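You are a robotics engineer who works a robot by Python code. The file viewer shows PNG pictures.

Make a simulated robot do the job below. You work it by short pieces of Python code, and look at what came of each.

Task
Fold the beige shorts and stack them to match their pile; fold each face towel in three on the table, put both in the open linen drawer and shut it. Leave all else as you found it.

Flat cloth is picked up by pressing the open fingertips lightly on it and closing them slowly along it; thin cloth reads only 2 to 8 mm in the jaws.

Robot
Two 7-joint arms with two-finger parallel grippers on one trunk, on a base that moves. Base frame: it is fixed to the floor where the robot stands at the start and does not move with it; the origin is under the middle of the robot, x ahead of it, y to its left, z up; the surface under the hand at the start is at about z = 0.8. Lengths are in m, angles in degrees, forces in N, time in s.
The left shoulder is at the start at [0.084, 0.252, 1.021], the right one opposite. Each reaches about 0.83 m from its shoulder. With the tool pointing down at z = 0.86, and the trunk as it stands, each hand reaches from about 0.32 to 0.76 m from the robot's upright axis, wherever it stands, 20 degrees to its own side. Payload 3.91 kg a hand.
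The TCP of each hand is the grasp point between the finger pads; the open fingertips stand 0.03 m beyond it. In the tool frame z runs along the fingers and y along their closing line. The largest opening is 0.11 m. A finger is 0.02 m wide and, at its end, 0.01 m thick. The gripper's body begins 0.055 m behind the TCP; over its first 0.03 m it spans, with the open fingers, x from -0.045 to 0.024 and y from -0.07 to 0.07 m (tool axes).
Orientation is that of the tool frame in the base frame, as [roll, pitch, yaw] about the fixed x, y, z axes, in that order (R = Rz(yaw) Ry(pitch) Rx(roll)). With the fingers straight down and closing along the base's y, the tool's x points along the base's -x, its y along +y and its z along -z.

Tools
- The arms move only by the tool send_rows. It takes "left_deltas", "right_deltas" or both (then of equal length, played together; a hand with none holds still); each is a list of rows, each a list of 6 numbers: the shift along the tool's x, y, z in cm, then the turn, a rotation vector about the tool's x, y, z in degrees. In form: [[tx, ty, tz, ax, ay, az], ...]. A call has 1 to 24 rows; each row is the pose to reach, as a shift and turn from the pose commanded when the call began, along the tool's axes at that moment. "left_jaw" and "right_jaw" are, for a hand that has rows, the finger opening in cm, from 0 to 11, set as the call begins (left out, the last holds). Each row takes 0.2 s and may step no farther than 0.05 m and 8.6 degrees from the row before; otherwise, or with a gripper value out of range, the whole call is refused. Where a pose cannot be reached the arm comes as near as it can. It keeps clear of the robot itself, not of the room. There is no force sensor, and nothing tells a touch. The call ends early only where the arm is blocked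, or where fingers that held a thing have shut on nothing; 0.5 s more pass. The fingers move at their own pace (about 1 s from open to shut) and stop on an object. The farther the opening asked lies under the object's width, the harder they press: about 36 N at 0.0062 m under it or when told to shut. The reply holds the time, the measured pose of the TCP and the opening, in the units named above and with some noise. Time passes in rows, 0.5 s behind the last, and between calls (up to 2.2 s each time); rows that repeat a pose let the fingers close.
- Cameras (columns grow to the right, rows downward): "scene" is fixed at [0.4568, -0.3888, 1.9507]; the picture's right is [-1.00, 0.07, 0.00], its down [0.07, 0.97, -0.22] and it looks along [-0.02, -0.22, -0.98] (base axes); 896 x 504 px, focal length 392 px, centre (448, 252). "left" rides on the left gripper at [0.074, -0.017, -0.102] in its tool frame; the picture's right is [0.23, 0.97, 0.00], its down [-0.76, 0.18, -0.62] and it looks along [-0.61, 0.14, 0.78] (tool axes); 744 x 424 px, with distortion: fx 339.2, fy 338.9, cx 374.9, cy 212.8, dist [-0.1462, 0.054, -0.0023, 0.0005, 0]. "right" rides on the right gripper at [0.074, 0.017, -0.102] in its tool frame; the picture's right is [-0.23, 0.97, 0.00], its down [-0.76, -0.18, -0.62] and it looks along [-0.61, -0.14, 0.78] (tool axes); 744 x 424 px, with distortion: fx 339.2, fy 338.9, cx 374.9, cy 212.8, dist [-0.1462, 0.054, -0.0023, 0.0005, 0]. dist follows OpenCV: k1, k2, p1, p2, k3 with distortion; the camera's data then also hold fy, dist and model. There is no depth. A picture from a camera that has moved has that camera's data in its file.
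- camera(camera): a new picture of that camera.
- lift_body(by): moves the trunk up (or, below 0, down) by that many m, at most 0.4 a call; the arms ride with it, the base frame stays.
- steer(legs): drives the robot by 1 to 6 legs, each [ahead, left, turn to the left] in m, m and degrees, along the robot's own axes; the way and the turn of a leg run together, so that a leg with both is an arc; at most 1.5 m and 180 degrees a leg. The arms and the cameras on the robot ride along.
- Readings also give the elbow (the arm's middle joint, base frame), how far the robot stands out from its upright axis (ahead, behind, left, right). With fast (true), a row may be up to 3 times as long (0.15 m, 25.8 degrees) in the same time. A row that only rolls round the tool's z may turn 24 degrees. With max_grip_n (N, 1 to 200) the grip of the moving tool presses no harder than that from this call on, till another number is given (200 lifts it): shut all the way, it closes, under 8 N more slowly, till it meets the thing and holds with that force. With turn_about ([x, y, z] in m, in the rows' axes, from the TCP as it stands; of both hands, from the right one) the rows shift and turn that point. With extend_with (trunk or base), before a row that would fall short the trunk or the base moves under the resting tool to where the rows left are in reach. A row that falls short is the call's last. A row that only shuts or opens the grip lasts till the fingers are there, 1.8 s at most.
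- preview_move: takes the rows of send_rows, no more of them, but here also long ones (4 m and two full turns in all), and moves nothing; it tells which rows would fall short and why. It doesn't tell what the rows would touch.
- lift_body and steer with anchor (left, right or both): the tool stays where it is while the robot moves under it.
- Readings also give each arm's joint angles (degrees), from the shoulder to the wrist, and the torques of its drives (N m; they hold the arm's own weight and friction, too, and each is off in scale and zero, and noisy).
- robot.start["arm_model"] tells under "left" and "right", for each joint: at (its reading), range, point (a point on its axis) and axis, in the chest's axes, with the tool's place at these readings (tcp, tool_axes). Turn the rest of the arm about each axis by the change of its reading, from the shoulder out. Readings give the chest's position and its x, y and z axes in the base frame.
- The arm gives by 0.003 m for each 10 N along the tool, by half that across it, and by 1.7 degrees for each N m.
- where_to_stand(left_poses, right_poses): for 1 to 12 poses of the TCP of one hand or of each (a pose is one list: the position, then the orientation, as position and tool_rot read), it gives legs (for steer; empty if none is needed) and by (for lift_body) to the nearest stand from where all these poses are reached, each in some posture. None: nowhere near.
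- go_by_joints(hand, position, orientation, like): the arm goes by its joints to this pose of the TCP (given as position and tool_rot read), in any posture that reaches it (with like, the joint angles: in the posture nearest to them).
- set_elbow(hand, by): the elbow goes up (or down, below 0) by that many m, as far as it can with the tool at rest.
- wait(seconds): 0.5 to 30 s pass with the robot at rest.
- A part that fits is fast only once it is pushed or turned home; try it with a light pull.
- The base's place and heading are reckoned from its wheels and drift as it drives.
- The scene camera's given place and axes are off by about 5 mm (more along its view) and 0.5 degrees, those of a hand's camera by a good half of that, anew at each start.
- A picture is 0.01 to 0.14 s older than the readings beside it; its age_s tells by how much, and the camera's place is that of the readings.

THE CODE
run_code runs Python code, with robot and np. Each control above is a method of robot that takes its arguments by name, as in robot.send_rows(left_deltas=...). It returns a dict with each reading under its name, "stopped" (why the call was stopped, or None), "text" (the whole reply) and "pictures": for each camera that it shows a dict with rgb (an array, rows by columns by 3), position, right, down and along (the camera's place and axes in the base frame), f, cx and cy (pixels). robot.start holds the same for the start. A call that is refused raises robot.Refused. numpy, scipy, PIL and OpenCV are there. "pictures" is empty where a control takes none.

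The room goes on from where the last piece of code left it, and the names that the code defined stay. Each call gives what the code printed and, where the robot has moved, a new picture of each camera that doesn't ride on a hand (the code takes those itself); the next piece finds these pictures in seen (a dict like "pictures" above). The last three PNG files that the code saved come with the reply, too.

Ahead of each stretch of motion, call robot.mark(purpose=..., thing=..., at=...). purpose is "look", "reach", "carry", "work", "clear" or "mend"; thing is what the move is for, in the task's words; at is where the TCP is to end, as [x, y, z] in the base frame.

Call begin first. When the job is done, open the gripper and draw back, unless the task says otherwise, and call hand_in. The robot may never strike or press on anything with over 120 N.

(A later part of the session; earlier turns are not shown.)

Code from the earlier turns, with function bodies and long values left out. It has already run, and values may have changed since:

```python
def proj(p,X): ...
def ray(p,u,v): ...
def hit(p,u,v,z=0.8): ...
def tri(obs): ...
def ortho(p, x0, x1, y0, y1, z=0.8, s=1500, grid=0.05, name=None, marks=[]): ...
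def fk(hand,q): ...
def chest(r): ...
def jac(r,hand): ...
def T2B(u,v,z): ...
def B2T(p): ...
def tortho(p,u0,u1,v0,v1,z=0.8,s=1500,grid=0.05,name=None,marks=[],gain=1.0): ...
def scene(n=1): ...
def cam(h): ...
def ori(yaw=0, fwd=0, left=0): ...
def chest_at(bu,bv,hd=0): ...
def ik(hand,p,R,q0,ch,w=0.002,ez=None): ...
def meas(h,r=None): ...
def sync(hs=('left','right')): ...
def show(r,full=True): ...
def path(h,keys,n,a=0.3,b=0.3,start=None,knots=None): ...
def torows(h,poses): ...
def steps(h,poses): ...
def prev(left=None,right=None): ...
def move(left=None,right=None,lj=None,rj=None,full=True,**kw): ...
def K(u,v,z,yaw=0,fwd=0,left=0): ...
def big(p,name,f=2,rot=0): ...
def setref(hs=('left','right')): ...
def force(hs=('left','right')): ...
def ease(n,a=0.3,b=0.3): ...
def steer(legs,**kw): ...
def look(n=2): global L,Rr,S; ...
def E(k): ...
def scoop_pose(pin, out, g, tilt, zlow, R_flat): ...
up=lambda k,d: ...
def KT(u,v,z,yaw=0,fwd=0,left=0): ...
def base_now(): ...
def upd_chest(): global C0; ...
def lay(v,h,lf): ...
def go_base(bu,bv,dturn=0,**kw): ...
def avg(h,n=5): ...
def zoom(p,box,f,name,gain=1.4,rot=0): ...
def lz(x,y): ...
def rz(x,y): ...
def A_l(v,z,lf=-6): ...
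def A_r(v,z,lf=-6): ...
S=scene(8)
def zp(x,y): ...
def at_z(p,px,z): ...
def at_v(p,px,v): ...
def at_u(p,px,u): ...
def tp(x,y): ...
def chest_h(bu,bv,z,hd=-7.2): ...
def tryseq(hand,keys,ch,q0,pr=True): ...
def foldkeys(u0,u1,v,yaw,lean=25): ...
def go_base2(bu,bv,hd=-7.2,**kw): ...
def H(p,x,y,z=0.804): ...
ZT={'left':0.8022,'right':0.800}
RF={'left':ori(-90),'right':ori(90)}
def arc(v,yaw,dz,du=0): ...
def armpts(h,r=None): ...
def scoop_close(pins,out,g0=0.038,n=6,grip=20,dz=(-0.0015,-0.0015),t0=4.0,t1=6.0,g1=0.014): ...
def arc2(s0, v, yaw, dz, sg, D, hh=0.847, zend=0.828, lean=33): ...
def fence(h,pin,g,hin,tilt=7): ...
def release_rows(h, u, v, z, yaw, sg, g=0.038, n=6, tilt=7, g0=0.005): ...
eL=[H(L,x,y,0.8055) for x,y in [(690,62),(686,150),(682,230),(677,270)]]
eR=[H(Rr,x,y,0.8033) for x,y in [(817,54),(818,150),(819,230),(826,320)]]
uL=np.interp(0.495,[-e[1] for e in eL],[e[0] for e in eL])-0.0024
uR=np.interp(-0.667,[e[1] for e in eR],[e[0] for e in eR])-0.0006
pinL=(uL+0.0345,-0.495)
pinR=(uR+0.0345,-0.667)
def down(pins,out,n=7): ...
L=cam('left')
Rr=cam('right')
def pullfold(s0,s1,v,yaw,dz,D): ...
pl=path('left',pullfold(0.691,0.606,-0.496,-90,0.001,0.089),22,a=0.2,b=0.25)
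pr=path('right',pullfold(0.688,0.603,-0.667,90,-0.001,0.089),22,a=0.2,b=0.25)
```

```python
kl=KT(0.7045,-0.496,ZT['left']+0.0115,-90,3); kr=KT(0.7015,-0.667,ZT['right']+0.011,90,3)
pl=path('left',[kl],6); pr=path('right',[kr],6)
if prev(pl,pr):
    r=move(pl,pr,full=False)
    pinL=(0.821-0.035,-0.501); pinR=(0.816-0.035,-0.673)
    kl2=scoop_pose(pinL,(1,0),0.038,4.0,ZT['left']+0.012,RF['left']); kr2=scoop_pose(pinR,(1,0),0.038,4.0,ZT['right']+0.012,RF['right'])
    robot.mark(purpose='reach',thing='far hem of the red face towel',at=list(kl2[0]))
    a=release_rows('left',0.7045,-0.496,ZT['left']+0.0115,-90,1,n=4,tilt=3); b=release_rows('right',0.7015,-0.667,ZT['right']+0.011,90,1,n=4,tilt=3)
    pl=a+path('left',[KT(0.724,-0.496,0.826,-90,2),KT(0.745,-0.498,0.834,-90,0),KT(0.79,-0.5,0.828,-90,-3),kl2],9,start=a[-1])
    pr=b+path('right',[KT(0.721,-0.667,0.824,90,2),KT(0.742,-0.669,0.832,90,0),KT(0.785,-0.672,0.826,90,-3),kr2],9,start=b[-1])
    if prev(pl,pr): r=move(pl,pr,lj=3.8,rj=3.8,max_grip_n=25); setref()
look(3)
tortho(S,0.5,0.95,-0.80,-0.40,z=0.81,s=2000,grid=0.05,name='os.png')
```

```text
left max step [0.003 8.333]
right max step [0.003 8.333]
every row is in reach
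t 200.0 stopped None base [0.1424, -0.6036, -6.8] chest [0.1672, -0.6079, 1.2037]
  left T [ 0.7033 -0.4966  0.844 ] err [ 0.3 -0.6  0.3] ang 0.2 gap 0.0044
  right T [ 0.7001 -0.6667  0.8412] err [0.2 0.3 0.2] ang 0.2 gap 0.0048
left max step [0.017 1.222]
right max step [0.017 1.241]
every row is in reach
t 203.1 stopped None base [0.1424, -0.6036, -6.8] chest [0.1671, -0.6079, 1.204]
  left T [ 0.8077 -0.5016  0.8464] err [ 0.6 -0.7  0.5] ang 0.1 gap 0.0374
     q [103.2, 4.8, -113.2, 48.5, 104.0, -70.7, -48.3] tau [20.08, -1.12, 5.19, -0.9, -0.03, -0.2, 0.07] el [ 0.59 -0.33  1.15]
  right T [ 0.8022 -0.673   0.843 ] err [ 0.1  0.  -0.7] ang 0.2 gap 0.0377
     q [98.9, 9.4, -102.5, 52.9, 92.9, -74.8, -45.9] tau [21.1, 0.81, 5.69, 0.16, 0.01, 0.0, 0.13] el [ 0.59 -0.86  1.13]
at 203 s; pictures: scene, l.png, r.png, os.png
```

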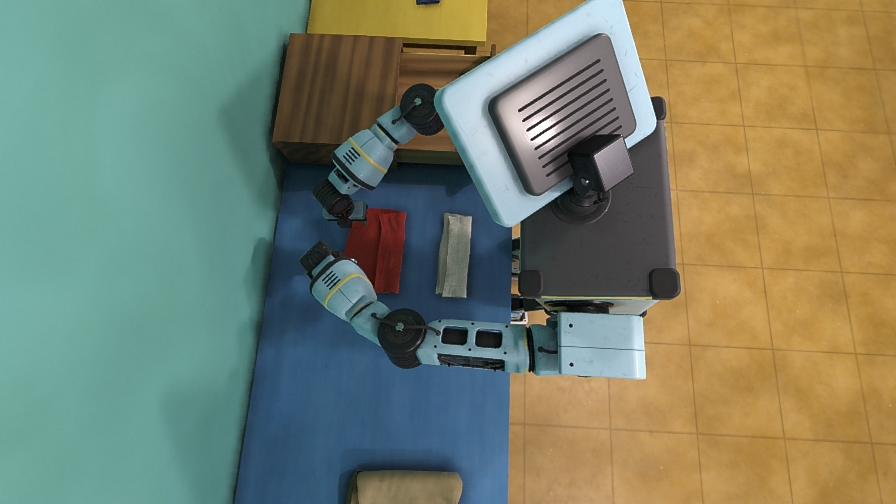

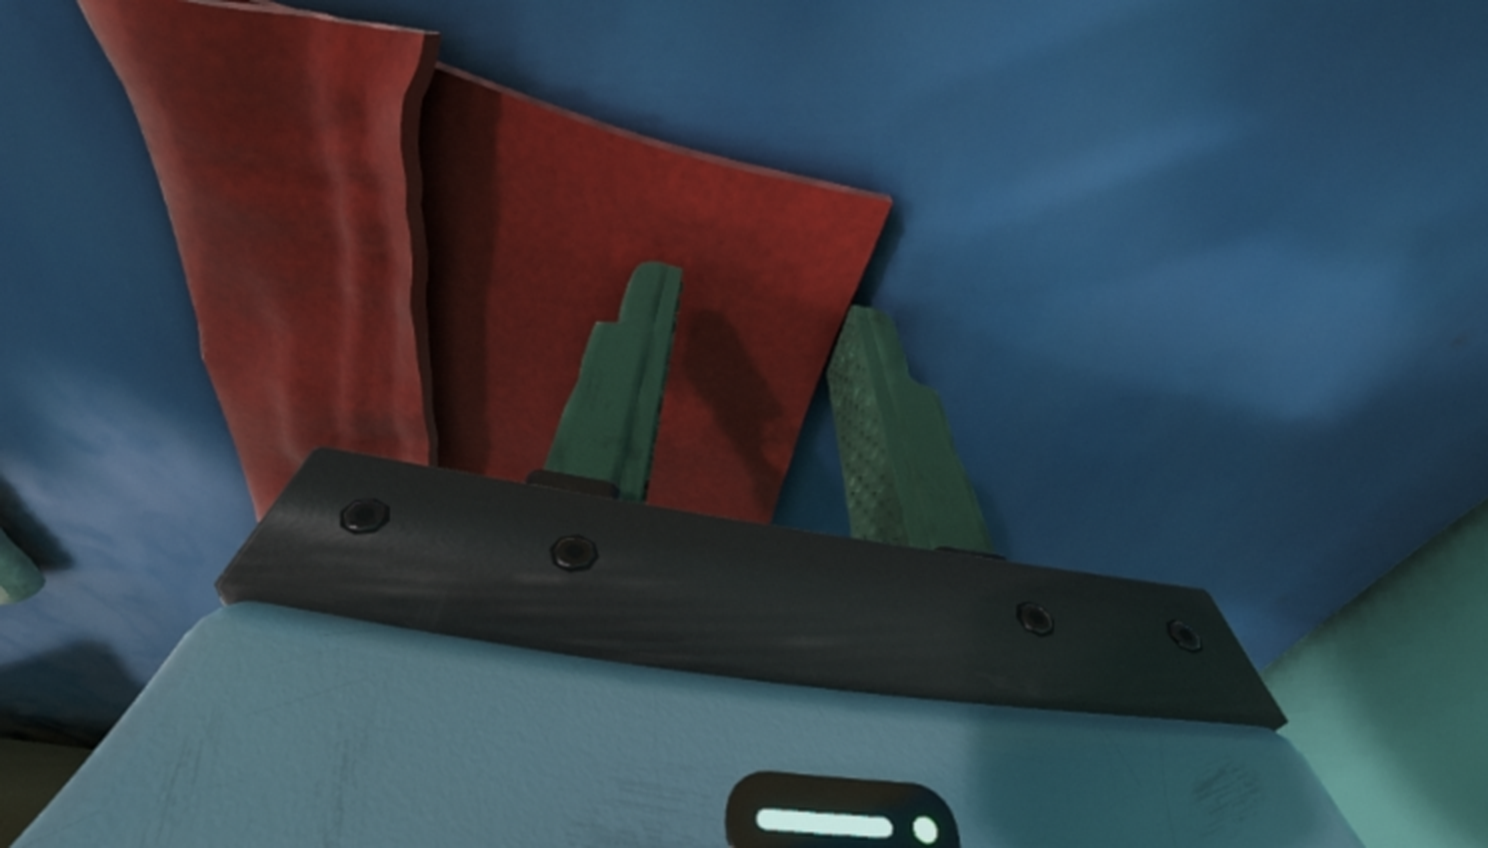

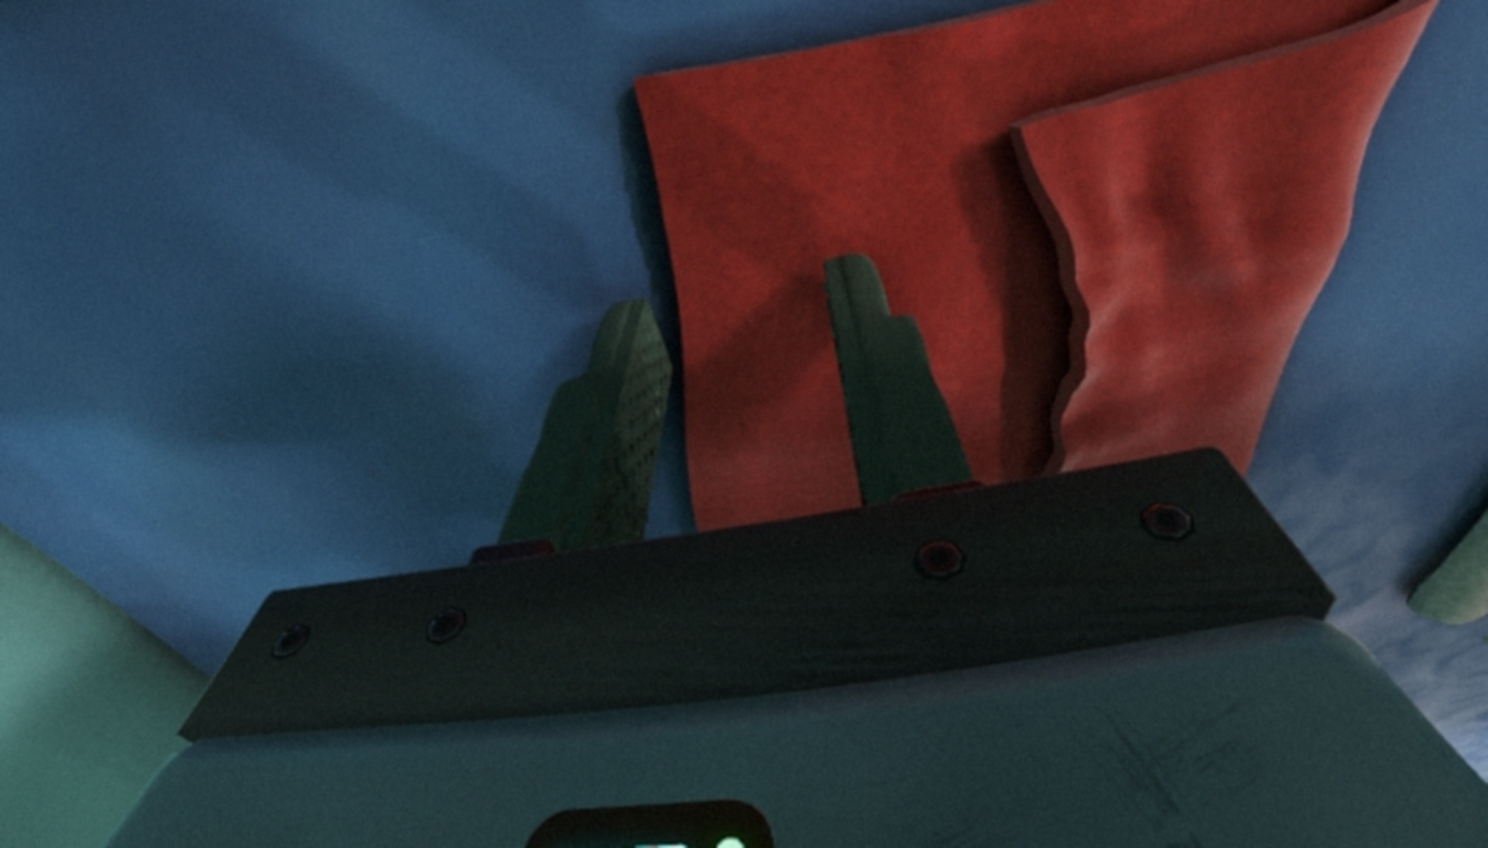

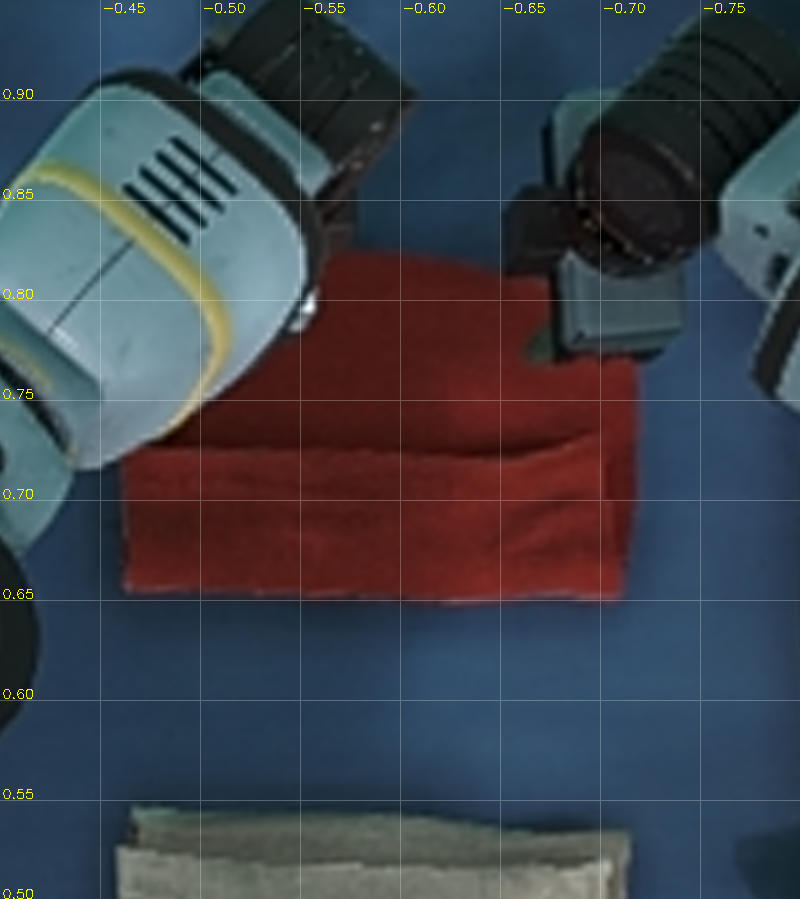

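```python
eL=[H(L,x,y,0.8055) for x,y in [(891,200),(855,295),(830,355),(772,520)]]; eR=[H(Rr,x,y,0.8033) for x,y in [(636,80),(659,180),(676,280),(683,360),(695,525)]]
print('L',eL,'flap',H(L,438,35,0.815),H(L,422,250,0.815)); print('R',eR,'flap',H(Rr,1010,128,0.812),H(Rr,1065,300,0.812))
vL,vR=-0.503,-0.674
uL=np.interp(-vL,[-e[1] for e in eL],[e[0] for e in eL])-0.0024; uR=np.interp(vR,[e[1] for e in eR],[e[0] for e in eR])-0.0006
print(uL,uR)
pinL=(uL-0.034,vL); pinR=(uR-0.034,vR)
ps={h:path(h,[scoop_pose(pin,(1,0),0.038,3.5,ZT[h]+0.005,RF[h]),scoop_pose(pin,(1,0),0.038,3.5,ZT[h]-0.0007,RF[h])],4,b=0.5) for h,pin in (('left',pinL),('right',pinR))}
r=move(ps['left'],ps['right']); force()
L=cam('left');Rr=cam('right');big(L,'l.png');big(Rr,'r.png')
```

```text
L [array([ 0.8292, -0.4717,  0.8055]), array([ 0.8288, -0.4953,  0.8055]), array([ 0.828 , -0.5126,  0.8055]), array([ 0.8286, -0.5728,  0.8055])] flap [ 0.7354 -0.4585  0.815 ] [ 0.7305 -0.5043  0.815 ]
R [array([ 0.809 , -0.726 ,  0.8033]), array([ 0.8105, -0.7058,  0.8033]), array([ 0.8137, -0.6827,  0.8033]), array([ 0.8183, -0.6616,  0.8033]), array([ 0.8317, -0.6048,  0.8033])] flap [ 0.7393 -0.7018  0.812 ] [ 0.7265 -0.6591  0.812 ]
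0.8260439306358381 0.8149966824644549
t 204.2 stopped None base [0.1424, -0.6036, -6.8] chest [0.1667, -0.6078, 1.2044]
  left T [ 0.8128 -0.5036  0.834 ] err [-0.1 -0.6  1. ] ang 0.1 gap 0.0374
     q [101.2, 2.9, -112.9, 44.0, 103.5, -70.3, -50.3] tau [18.91, -1.92, 4.99, -1.26, 0.01, -0.25, -0.05] el [ 0.59 -0.34  1.14]
  right T [ 0.8021 -0.6743  0.8321] err [ 0.3 -0.3  1.3] ang 0.2 gap 0.0377
     q [97.7, 9.2, -102.6, 52.1, 92.0, -73.7, -46.1] tau [18.09, -0.21, 4.92, -0.22, 0.03, 0.07, 0.08] el [ 0.59 -0.86  1.12]
force on tool {'left': array([0.3, 0.5, 1.7]), 'right': array([ 0. , -1. ,  5.3])}
at 204 s; pictures: scene, l.png, r.png
```

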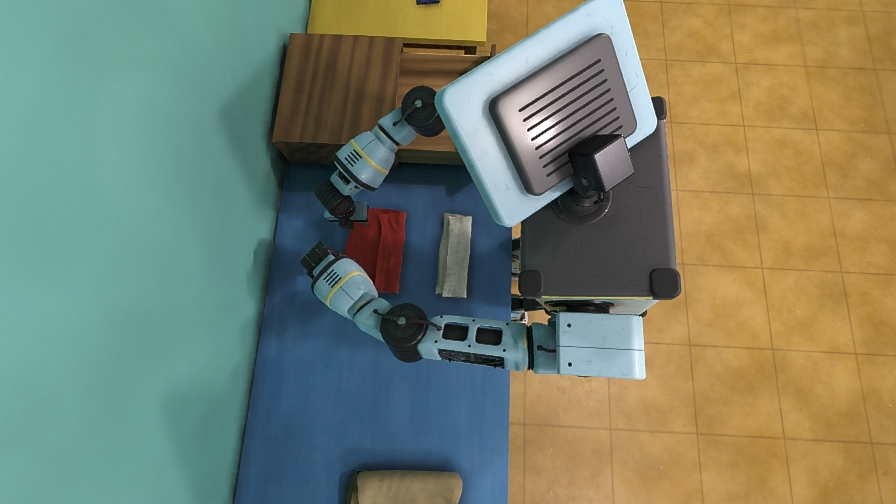

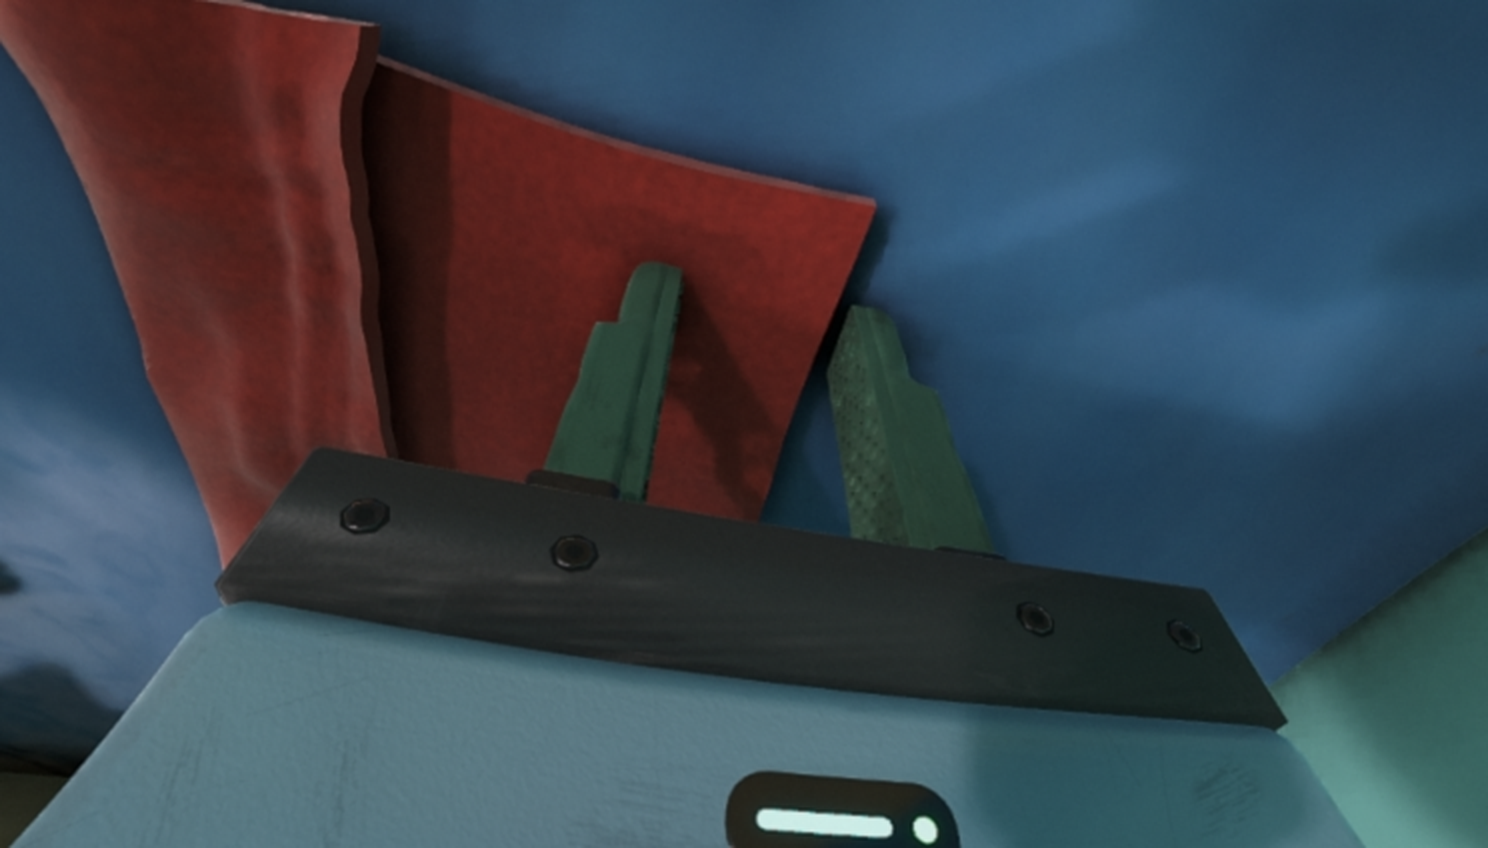

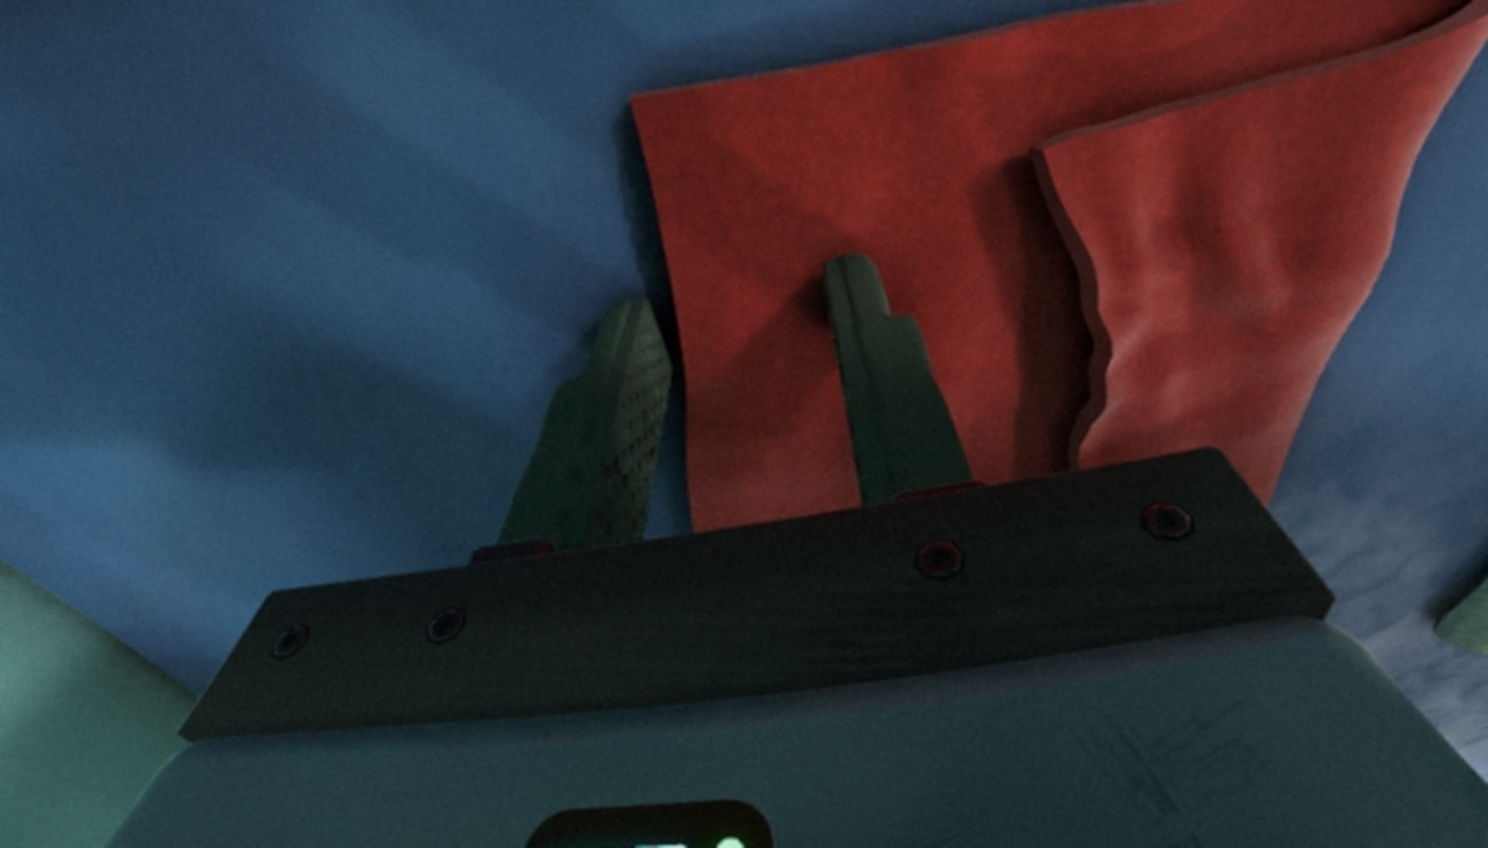

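```python
robot.mark(purpose='work',thing='far third of the red face towel',at=list(KT(0.695,-0.50,0.815,-90,-3)[0]))
r=scoop_close({'left':pinL,'right':pinR},(1,0),dz=(-0.0013,-0.0009),t0=3.5,t1=5.5,grip=16); force()
L=cam('left');Rr=cam('right');big(L,'l0.png');big(Rr,'r0.png')
def arc3(s0,v,v1,yaw,zt,sg,D,hh,zend,lean=18):
    return [KT(s0+sg*0.15*D,v,zt+0.003+0.55*hh,yaw,-sg*1),KT(s0+sg*0.45*D,v+(v1-v)*0.45,zt+0.003+hh,yaw,-sg*0.7*lean),KT(s0+sg*0.76*D,v+(v1-v)*0.8,zt+0.001+hh,yaw,-sg*lean),KT(s0+sg*0.97*D,v1,zt+0.028,yaw,-sg*0.5*lean),KT(s0+sg*D,v1,zt+zend,yaw,sg*3)]
if min(r['left_finger_gap'],r['right_finger_gap'])>0.003:
    pl=path('left',arc3(0.799,vL,vL+0.002,-90,ZT['left'],-1,0.105,0.055,0.0145),17); pr=path('right',arc3(0.788,vR,vR+0.002,90,ZT['right'],-1,0.094,0.052,0.0145),17)
    if prev(pl,pr): r=move(pl,pr); force()
look(3)
tortho(S,0.5,0.95,-0.80,-0.40,z=0.81,s=2000,grid=0.05,name='os.png')
```

```text
t 206.1 stopped None base [0.1424, -0.6036, -6.8] chest [0.1661, -0.6079, 1.2052]
  left T [ 0.8021 -0.5036  0.8344] err [ 0.2 -0.7  1.4] ang 0.1 gap 0.0065
     q [101.1, 3.7, -112.6, 46.0, 103.9, -71.4, -49.5] tau [17.78, -1.38, 4.55, -1.45, -0.15, -0.07, -0.07] el [ 0.59 -0.33  1.14]
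  right T [ 0.791  -0.6735  0.8328] err [0.3 0.5 1.6] ang 0.4 gap 0.0058
     q [98.2, 9.5, -104.1, 53.4, 94.6, -74.3, -45.9] tau [18.01, 1.16, 4.67, -0.14, -0.04, 0.0, 0.11] el [ 0.59 -0.86  1.12]
force on tool {'left': array([-0.7,  0.3,  4.4]), 'right': array([0.2, 0.3, 5.4])}
left max step [0.021 4.052]
right max step [0.02  4.037]
every row is in reach
t 210.3 stopped None base [0.1424, -0.6036, -6.8] chest [0.167, -0.6077, 1.2046]
  left T [ 0.6956 -0.5016  0.8469] err [ 0.  -0.6  0.2] ang 0.2 gap 0.0048
     q [111.1, 16.1, -120.6, 87.5, 95.9, -61.1, -21.4] tau [17.31, -1.32, 6.29, -0.37, -0.08, -0.29, 0.1] el [ 0.59 -0.26  1.19]
  right T [ 0.6956 -0.6713  0.8442] err [ 0.1  0.7 -0.3] ang 0.1 gap 0.0051
     q [103.2, 21.3, -109.4, 88.6, 86.8, -69.2, -21.3] tau [17.4, 1.32, 6.86, 0.38, 0.03, -0.28, 0.15] el [ 0.58 -0.93  1.15]
force on tool {'left': array([0.9, 0.9, 3.1]), 'right': array([1.3, 0.1, 3.6])}
at 210 s; pictures: scene, l.png, r.png, os.png
```

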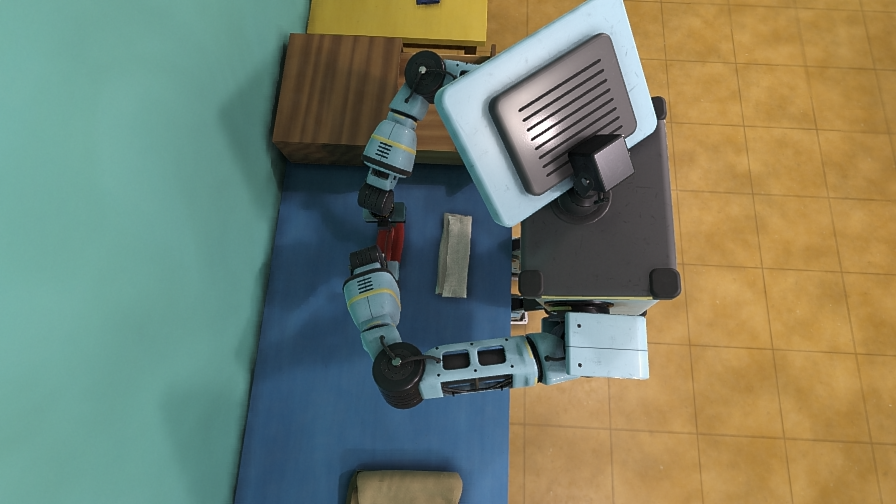

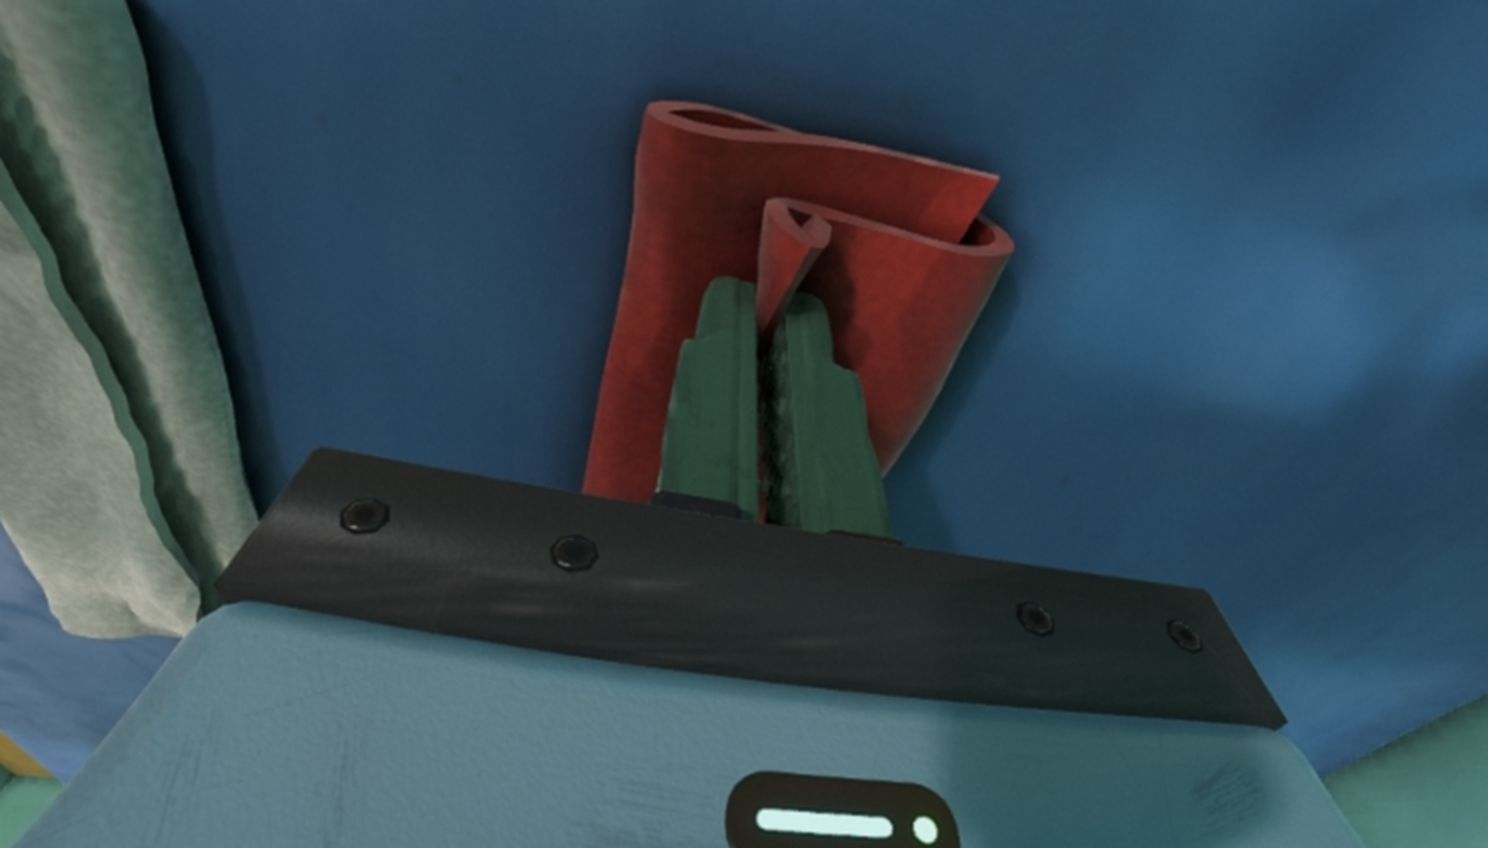

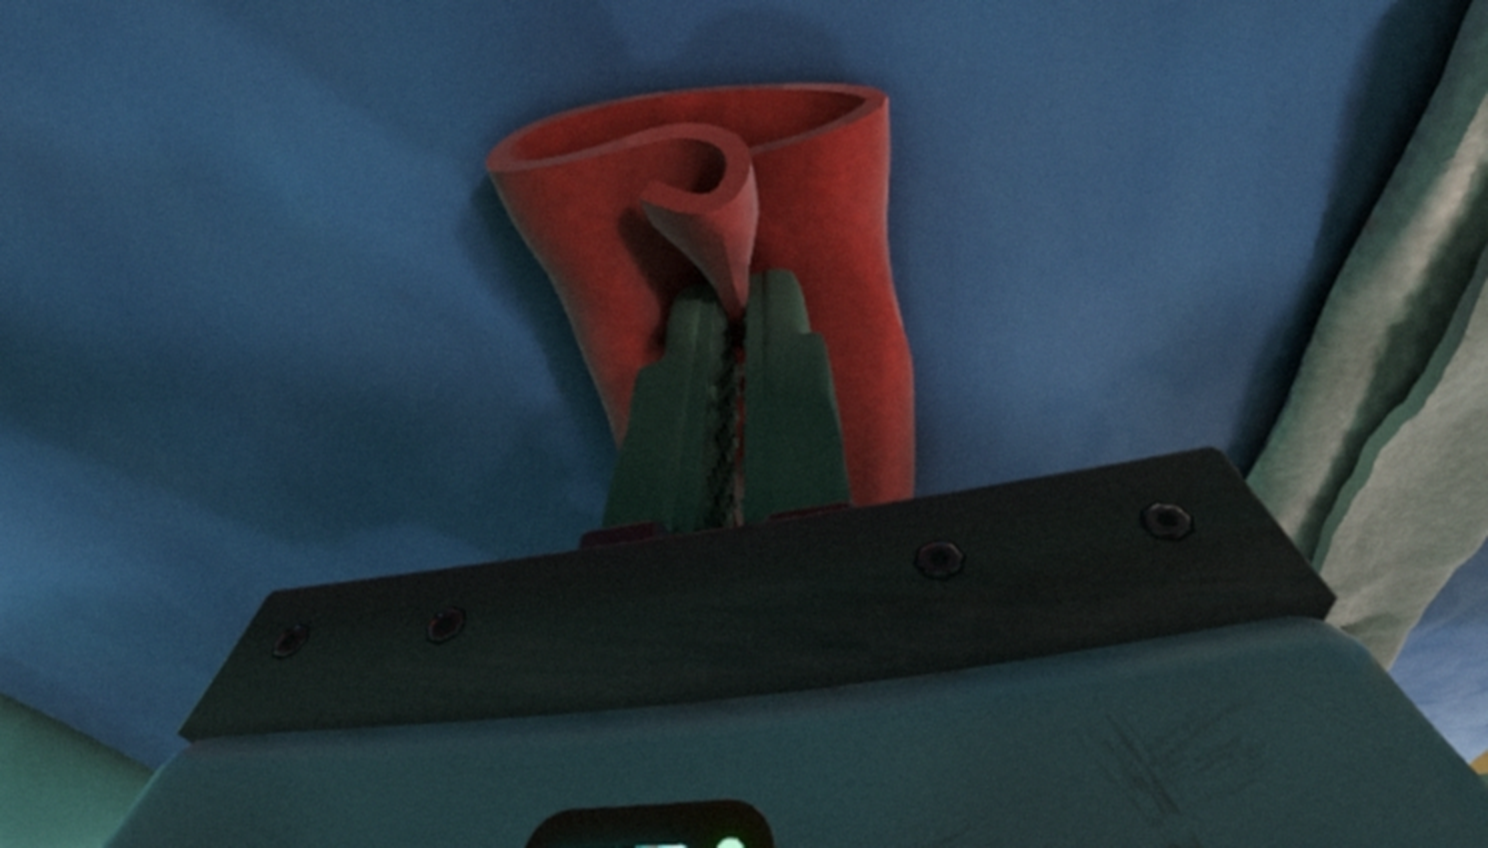

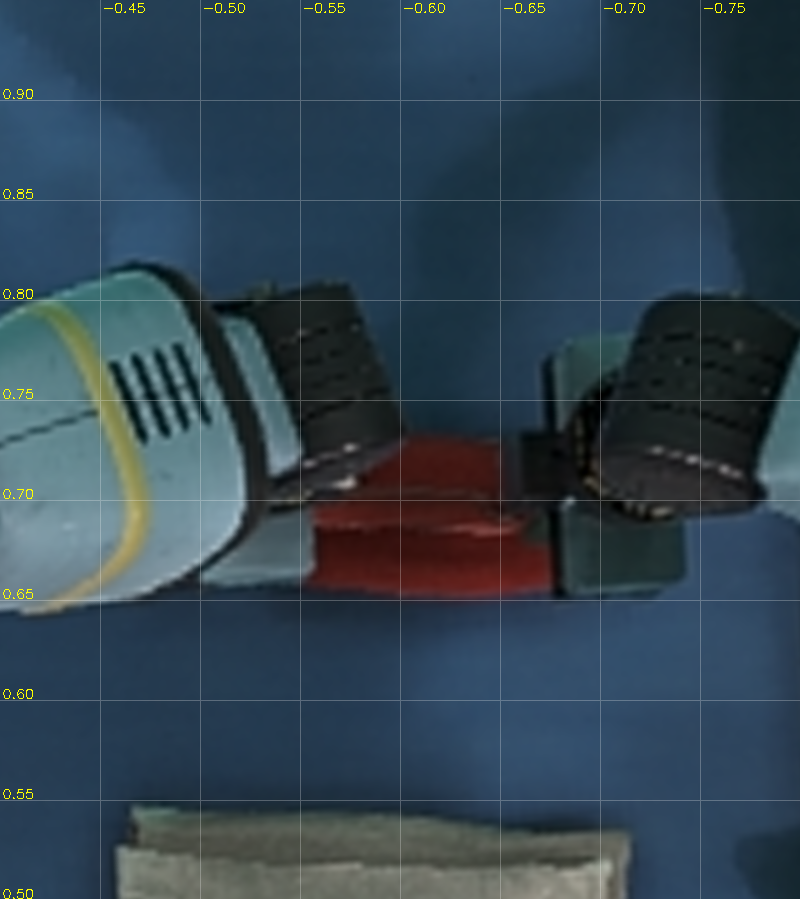

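```python
a=release_rows('left',0.694,vL+0.002,ZT['left']+0.0135,-90,-1,n=4,tilt=3); b=release_rows('right',0.694,vR+0.002,ZT['right']+0.0135,90,-1,n=4,tilt=3)
kl=KT(0.695,-0.478,0.865,0,0,-8); kr=KT(0.695,-0.698,0.863,0,0,8)
robot.mark(purpose='clear',thing='red face towel',at=list(kl[0]))
pl=a+path('left',[KT(0.676,-0.501,0.835,-90,-2),KT(0.678,-0.498,0.858,-75,-1,-1),kl],18,start=a[-1],a=0.25,b=0.2,knots=[0,0.12,0.27,1])
pr=b+path('right',[KT(0.676,-0.672,0.833,90,-2),KT(0.678,-0.675,0.856,75,-1,1),kr],18,start=b[-1],a=0.25,b=0.2,knots=[0,0.12,0.27,1])
if prev(pl,pr): r=move(pl,pr,lj=3.8,rj=3.8,max_grip_n=25); setref()
look(3)
tortho(S,0.5,0.95,-0.80,-0.40,z=0.81,s=2000,grid=0.05,name='os.png')
```

```text
left max step [0.013 7.385]
right max step [0.013 7.385]
every row is in reach
t 215.0 stopped None base [0.1424, -0.6036, -6.8] chest [0.1669, -0.6081, 1.2051]
  left T [ 0.6952 -0.4744  0.8947] err [ 0.2 -0.6 -0. ] ang 0.1 gap 0.0377
     q [118.6, 25.7, -122.4, 98.1, 98.2, -53.3, 66.7] tau [17.18, -0.6, 7.27, -0.31, -0.04, 0.14, 0.12] el [ 0.57 -0.21  1.23]
  right T [ 0.6955 -0.7024  0.8921] err [ 0.5 -0.3 -0.6] ang 0.2 gap 0.0381
     q [105.0, 33.0, -103.9, 98.9, 86.7, -66.9, 66.5] tau [16.83, 1.07, 8.03, 0.93, 0.08, 0.14, 0.11] el [ 0.56 -0.99  1.17]
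at 215 s; pictures: scene, l.png, r.png, os.png
```

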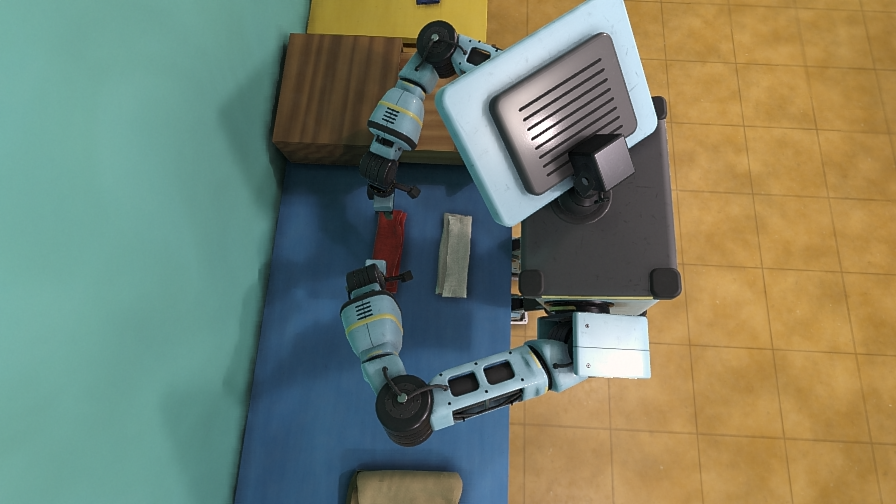

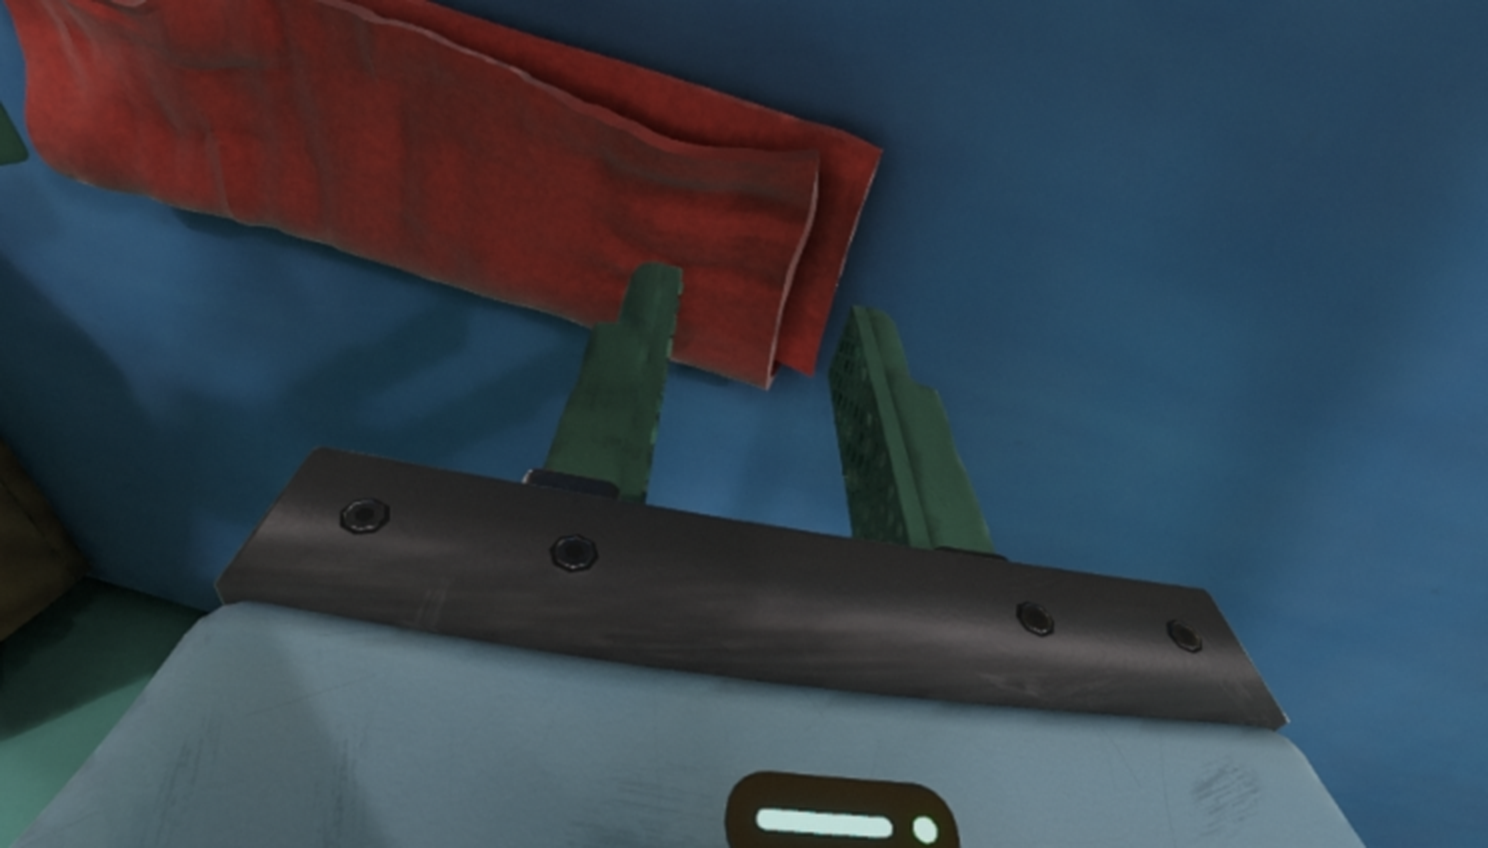

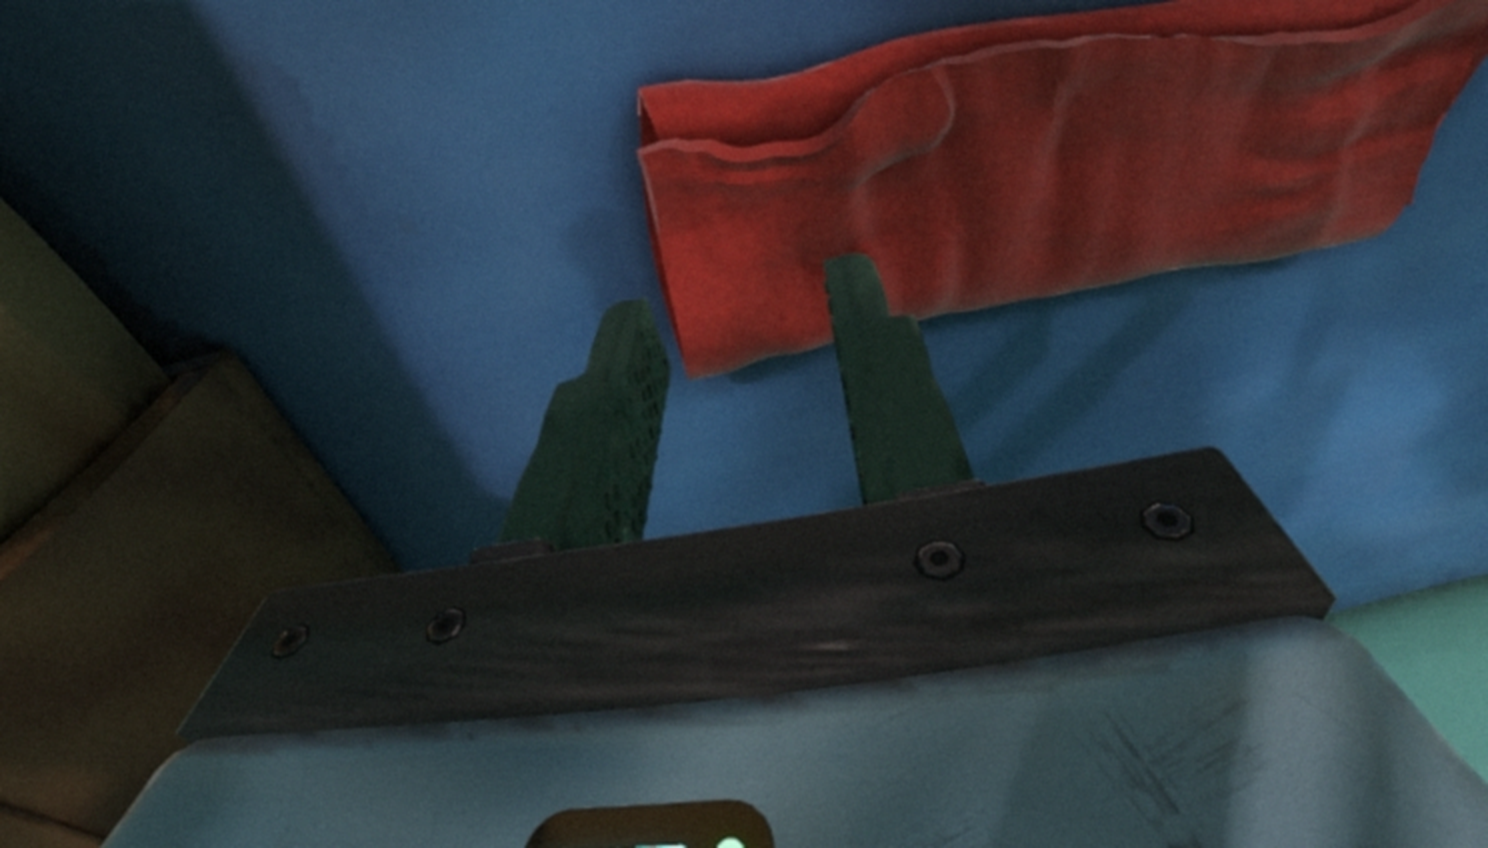

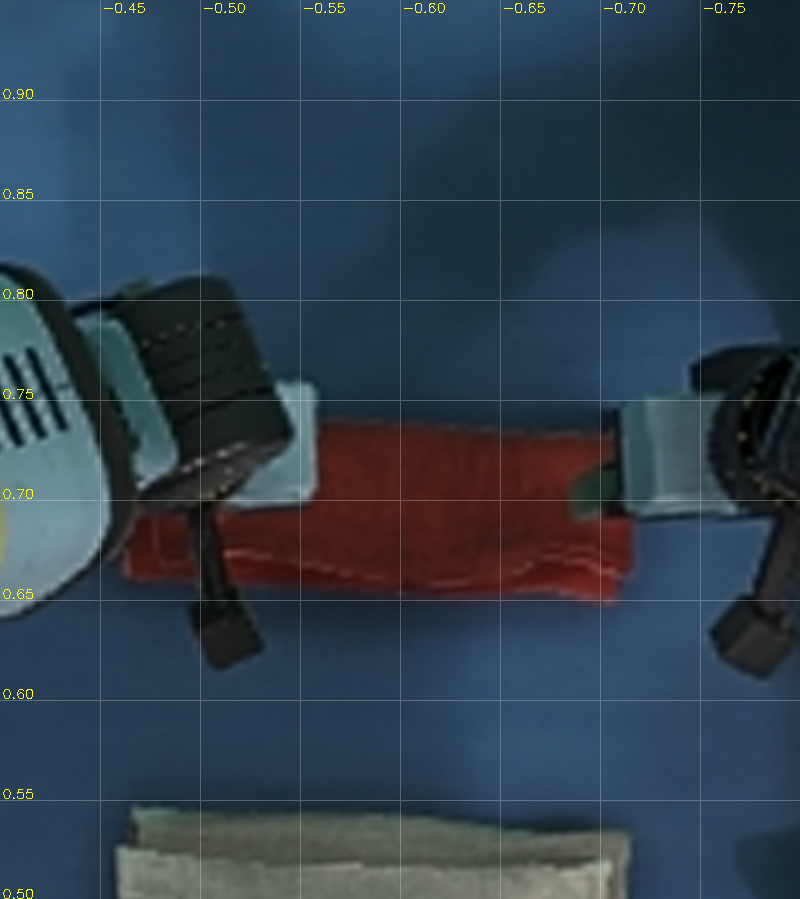

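```python
print('L inner/bottom end',[H(L,x,y,0.81)[:2] for x,y in [(882,152),(843,272),(813,375)]])
print('L top end',[H(L,x,y,0.817)[:2] for x,y in [(818,152),(800,260),(768,388)]])
print('R bottom end',[H(Rr,x,y,0.804)[:2] for x,y in [(638,112),(648,220),(668,310)]])
print('R top end',[H(Rr,x,y,0.815)[:2] for x,y in [(640,152),(662,260),(690,378)]], H(Rr,640,90,0.812))
print('R cabinet corner',H(Rr,225,352,0.80),H(Rr,395,565,0.80))
tortho(L,0.60,0.80,-0.75,-0.40,z=0.815,s=3500,grid=0.02,gain=1.6,name='ol.png')
tortho(Rr,0.60,0.80,-0.78,-0.43,z=0.813,s=3500,grid=0.02,gain=1.6,name='or.png')
```

```text
L inner/bottom end [array([ 0.6657, -0.4577]), array([ 0.702 , -0.4572]), array([ 0.7394, -0.4556])]
L top end [array([ 0.6687, -0.4743]), array([ 0.6991, -0.4707]), array([ 0.7443, -0.4688])]
R bottom end [array([ 0.657 , -0.7119]), array([ 0.6863, -0.7185]), array([ 0.7157, -0.7216])]
R top end [array([ 0.6646, -0.7138]), array([ 0.6948, -0.7173]), array([ 0.7352, -0.7209])] [ 0.6505 -0.7093  0.812 ]
R cabinet corner [ 0.6864 -0.8621  0.8   ] [ 0.7918 -0.8633  0.8   ]
at 215 s; pictures: ol.png, or.png
```

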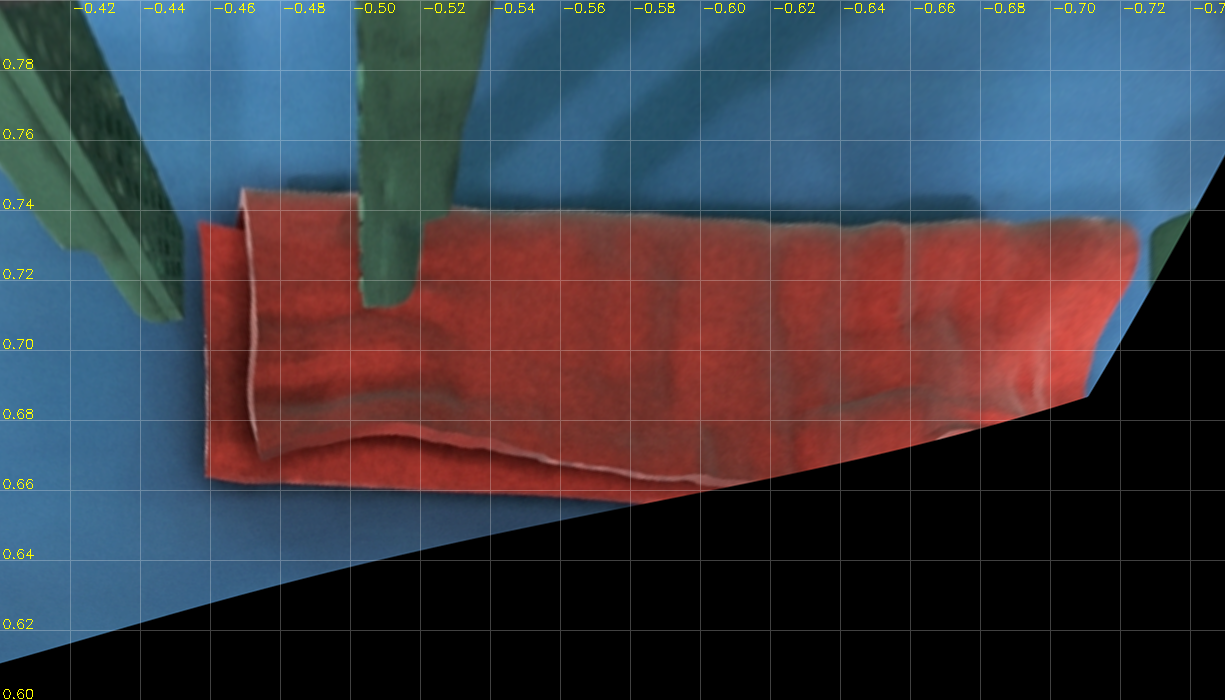

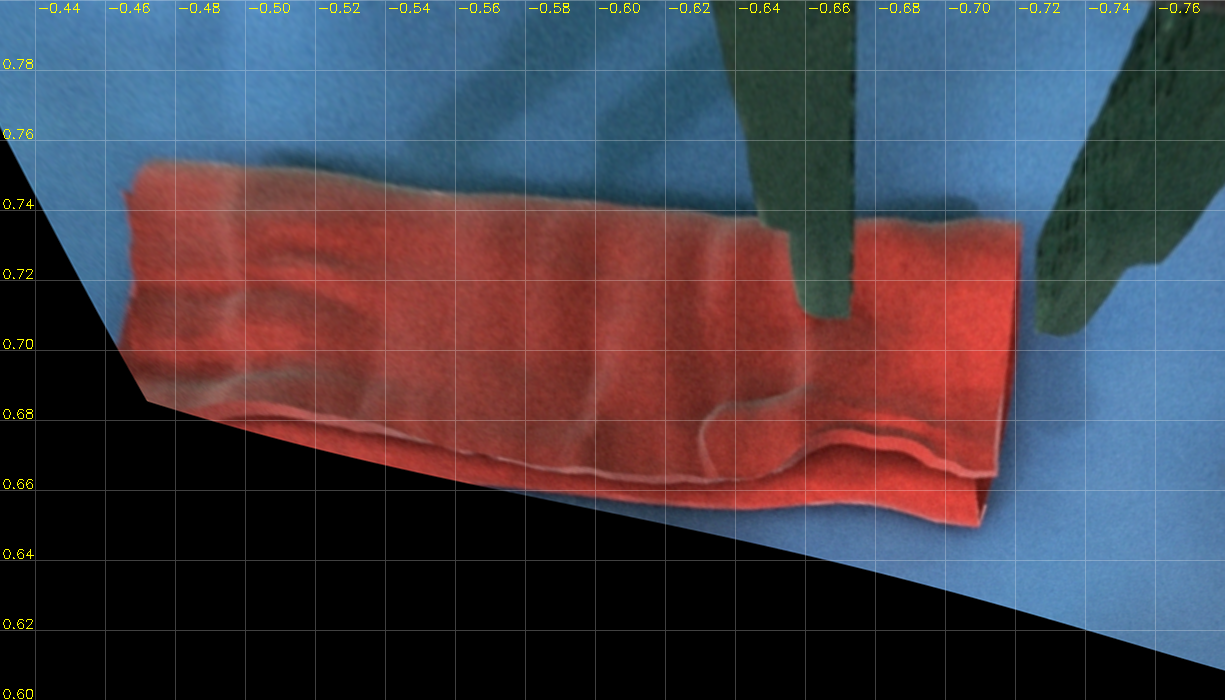

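```python
R00=ori(0)
pinL=(0.701,-0.511); pinR=(0.694,-0.6685)
def endpose(h,pin,g,tilt,dz): return scoop_pose(pin,(0,1) if h=='left' else (0,-1),g,tilt,ZT[h]+dz,R00)
robot.mark(purpose='reach',thing='ends of the folded red face towel',at=list(endpose('left',pinL,0.056,10,0)[0]))
pl=path('left',[endpose('left',pinL,0.056,10,0.02),endpose('left',pinL,0.056,10,0.0003)],8,b=0.5)
pr=path('right',[endpose('right',pinR,0.056,10,0.02),endpose('right',pinR,0.056,10,0.0)],8,b=0.5)
if prev(pl,pr): r=move(pl,pr,lj=5.6,rj=5.6,max_grip_n=200); force()
L=cam('left');Rr=cam('right');big(L,'l.png');big(Rr,'r.png')
```

```text
left max step [0.012 0.626]
right max step [0.012 0.632]
every row is in reach
t 216.9 stopped None base [0.1424, -0.6036, -6.8] chest [0.1667, -0.6078, 1.2051]
  left T [ 0.7013 -0.478   0.8381] err [0.4 0.2 0.2] ang 0.2 gap 0.0558
     q [112.0, 23.4, -124.3, 92.0, 96.1, -47.5, 64.5] tau [16.49, -1.0, 7.01, -0.13, 0.03, -0.08, 0.0] el [ 0.57 -0.22  1.19]
  right T [ 0.6952 -0.7011  0.8364] err [1.2 0.  1. ] ang 0.2 gap 0.0561
     q [99.5, 31.8, -106.3, 94.5, 83.7, -60.3, 64.0] tau [16.67, 0.91, 7.02, 1.11, 0.13, 0.0, 0.12] el [ 0.55 -0.98  1.14]
force on tool {'left': array([ 1. , -0.2,  0.7]), 'right': array([0.7, 0.4, 0.7])}
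at 217 s; pictures: scene, l.png, r.png
```

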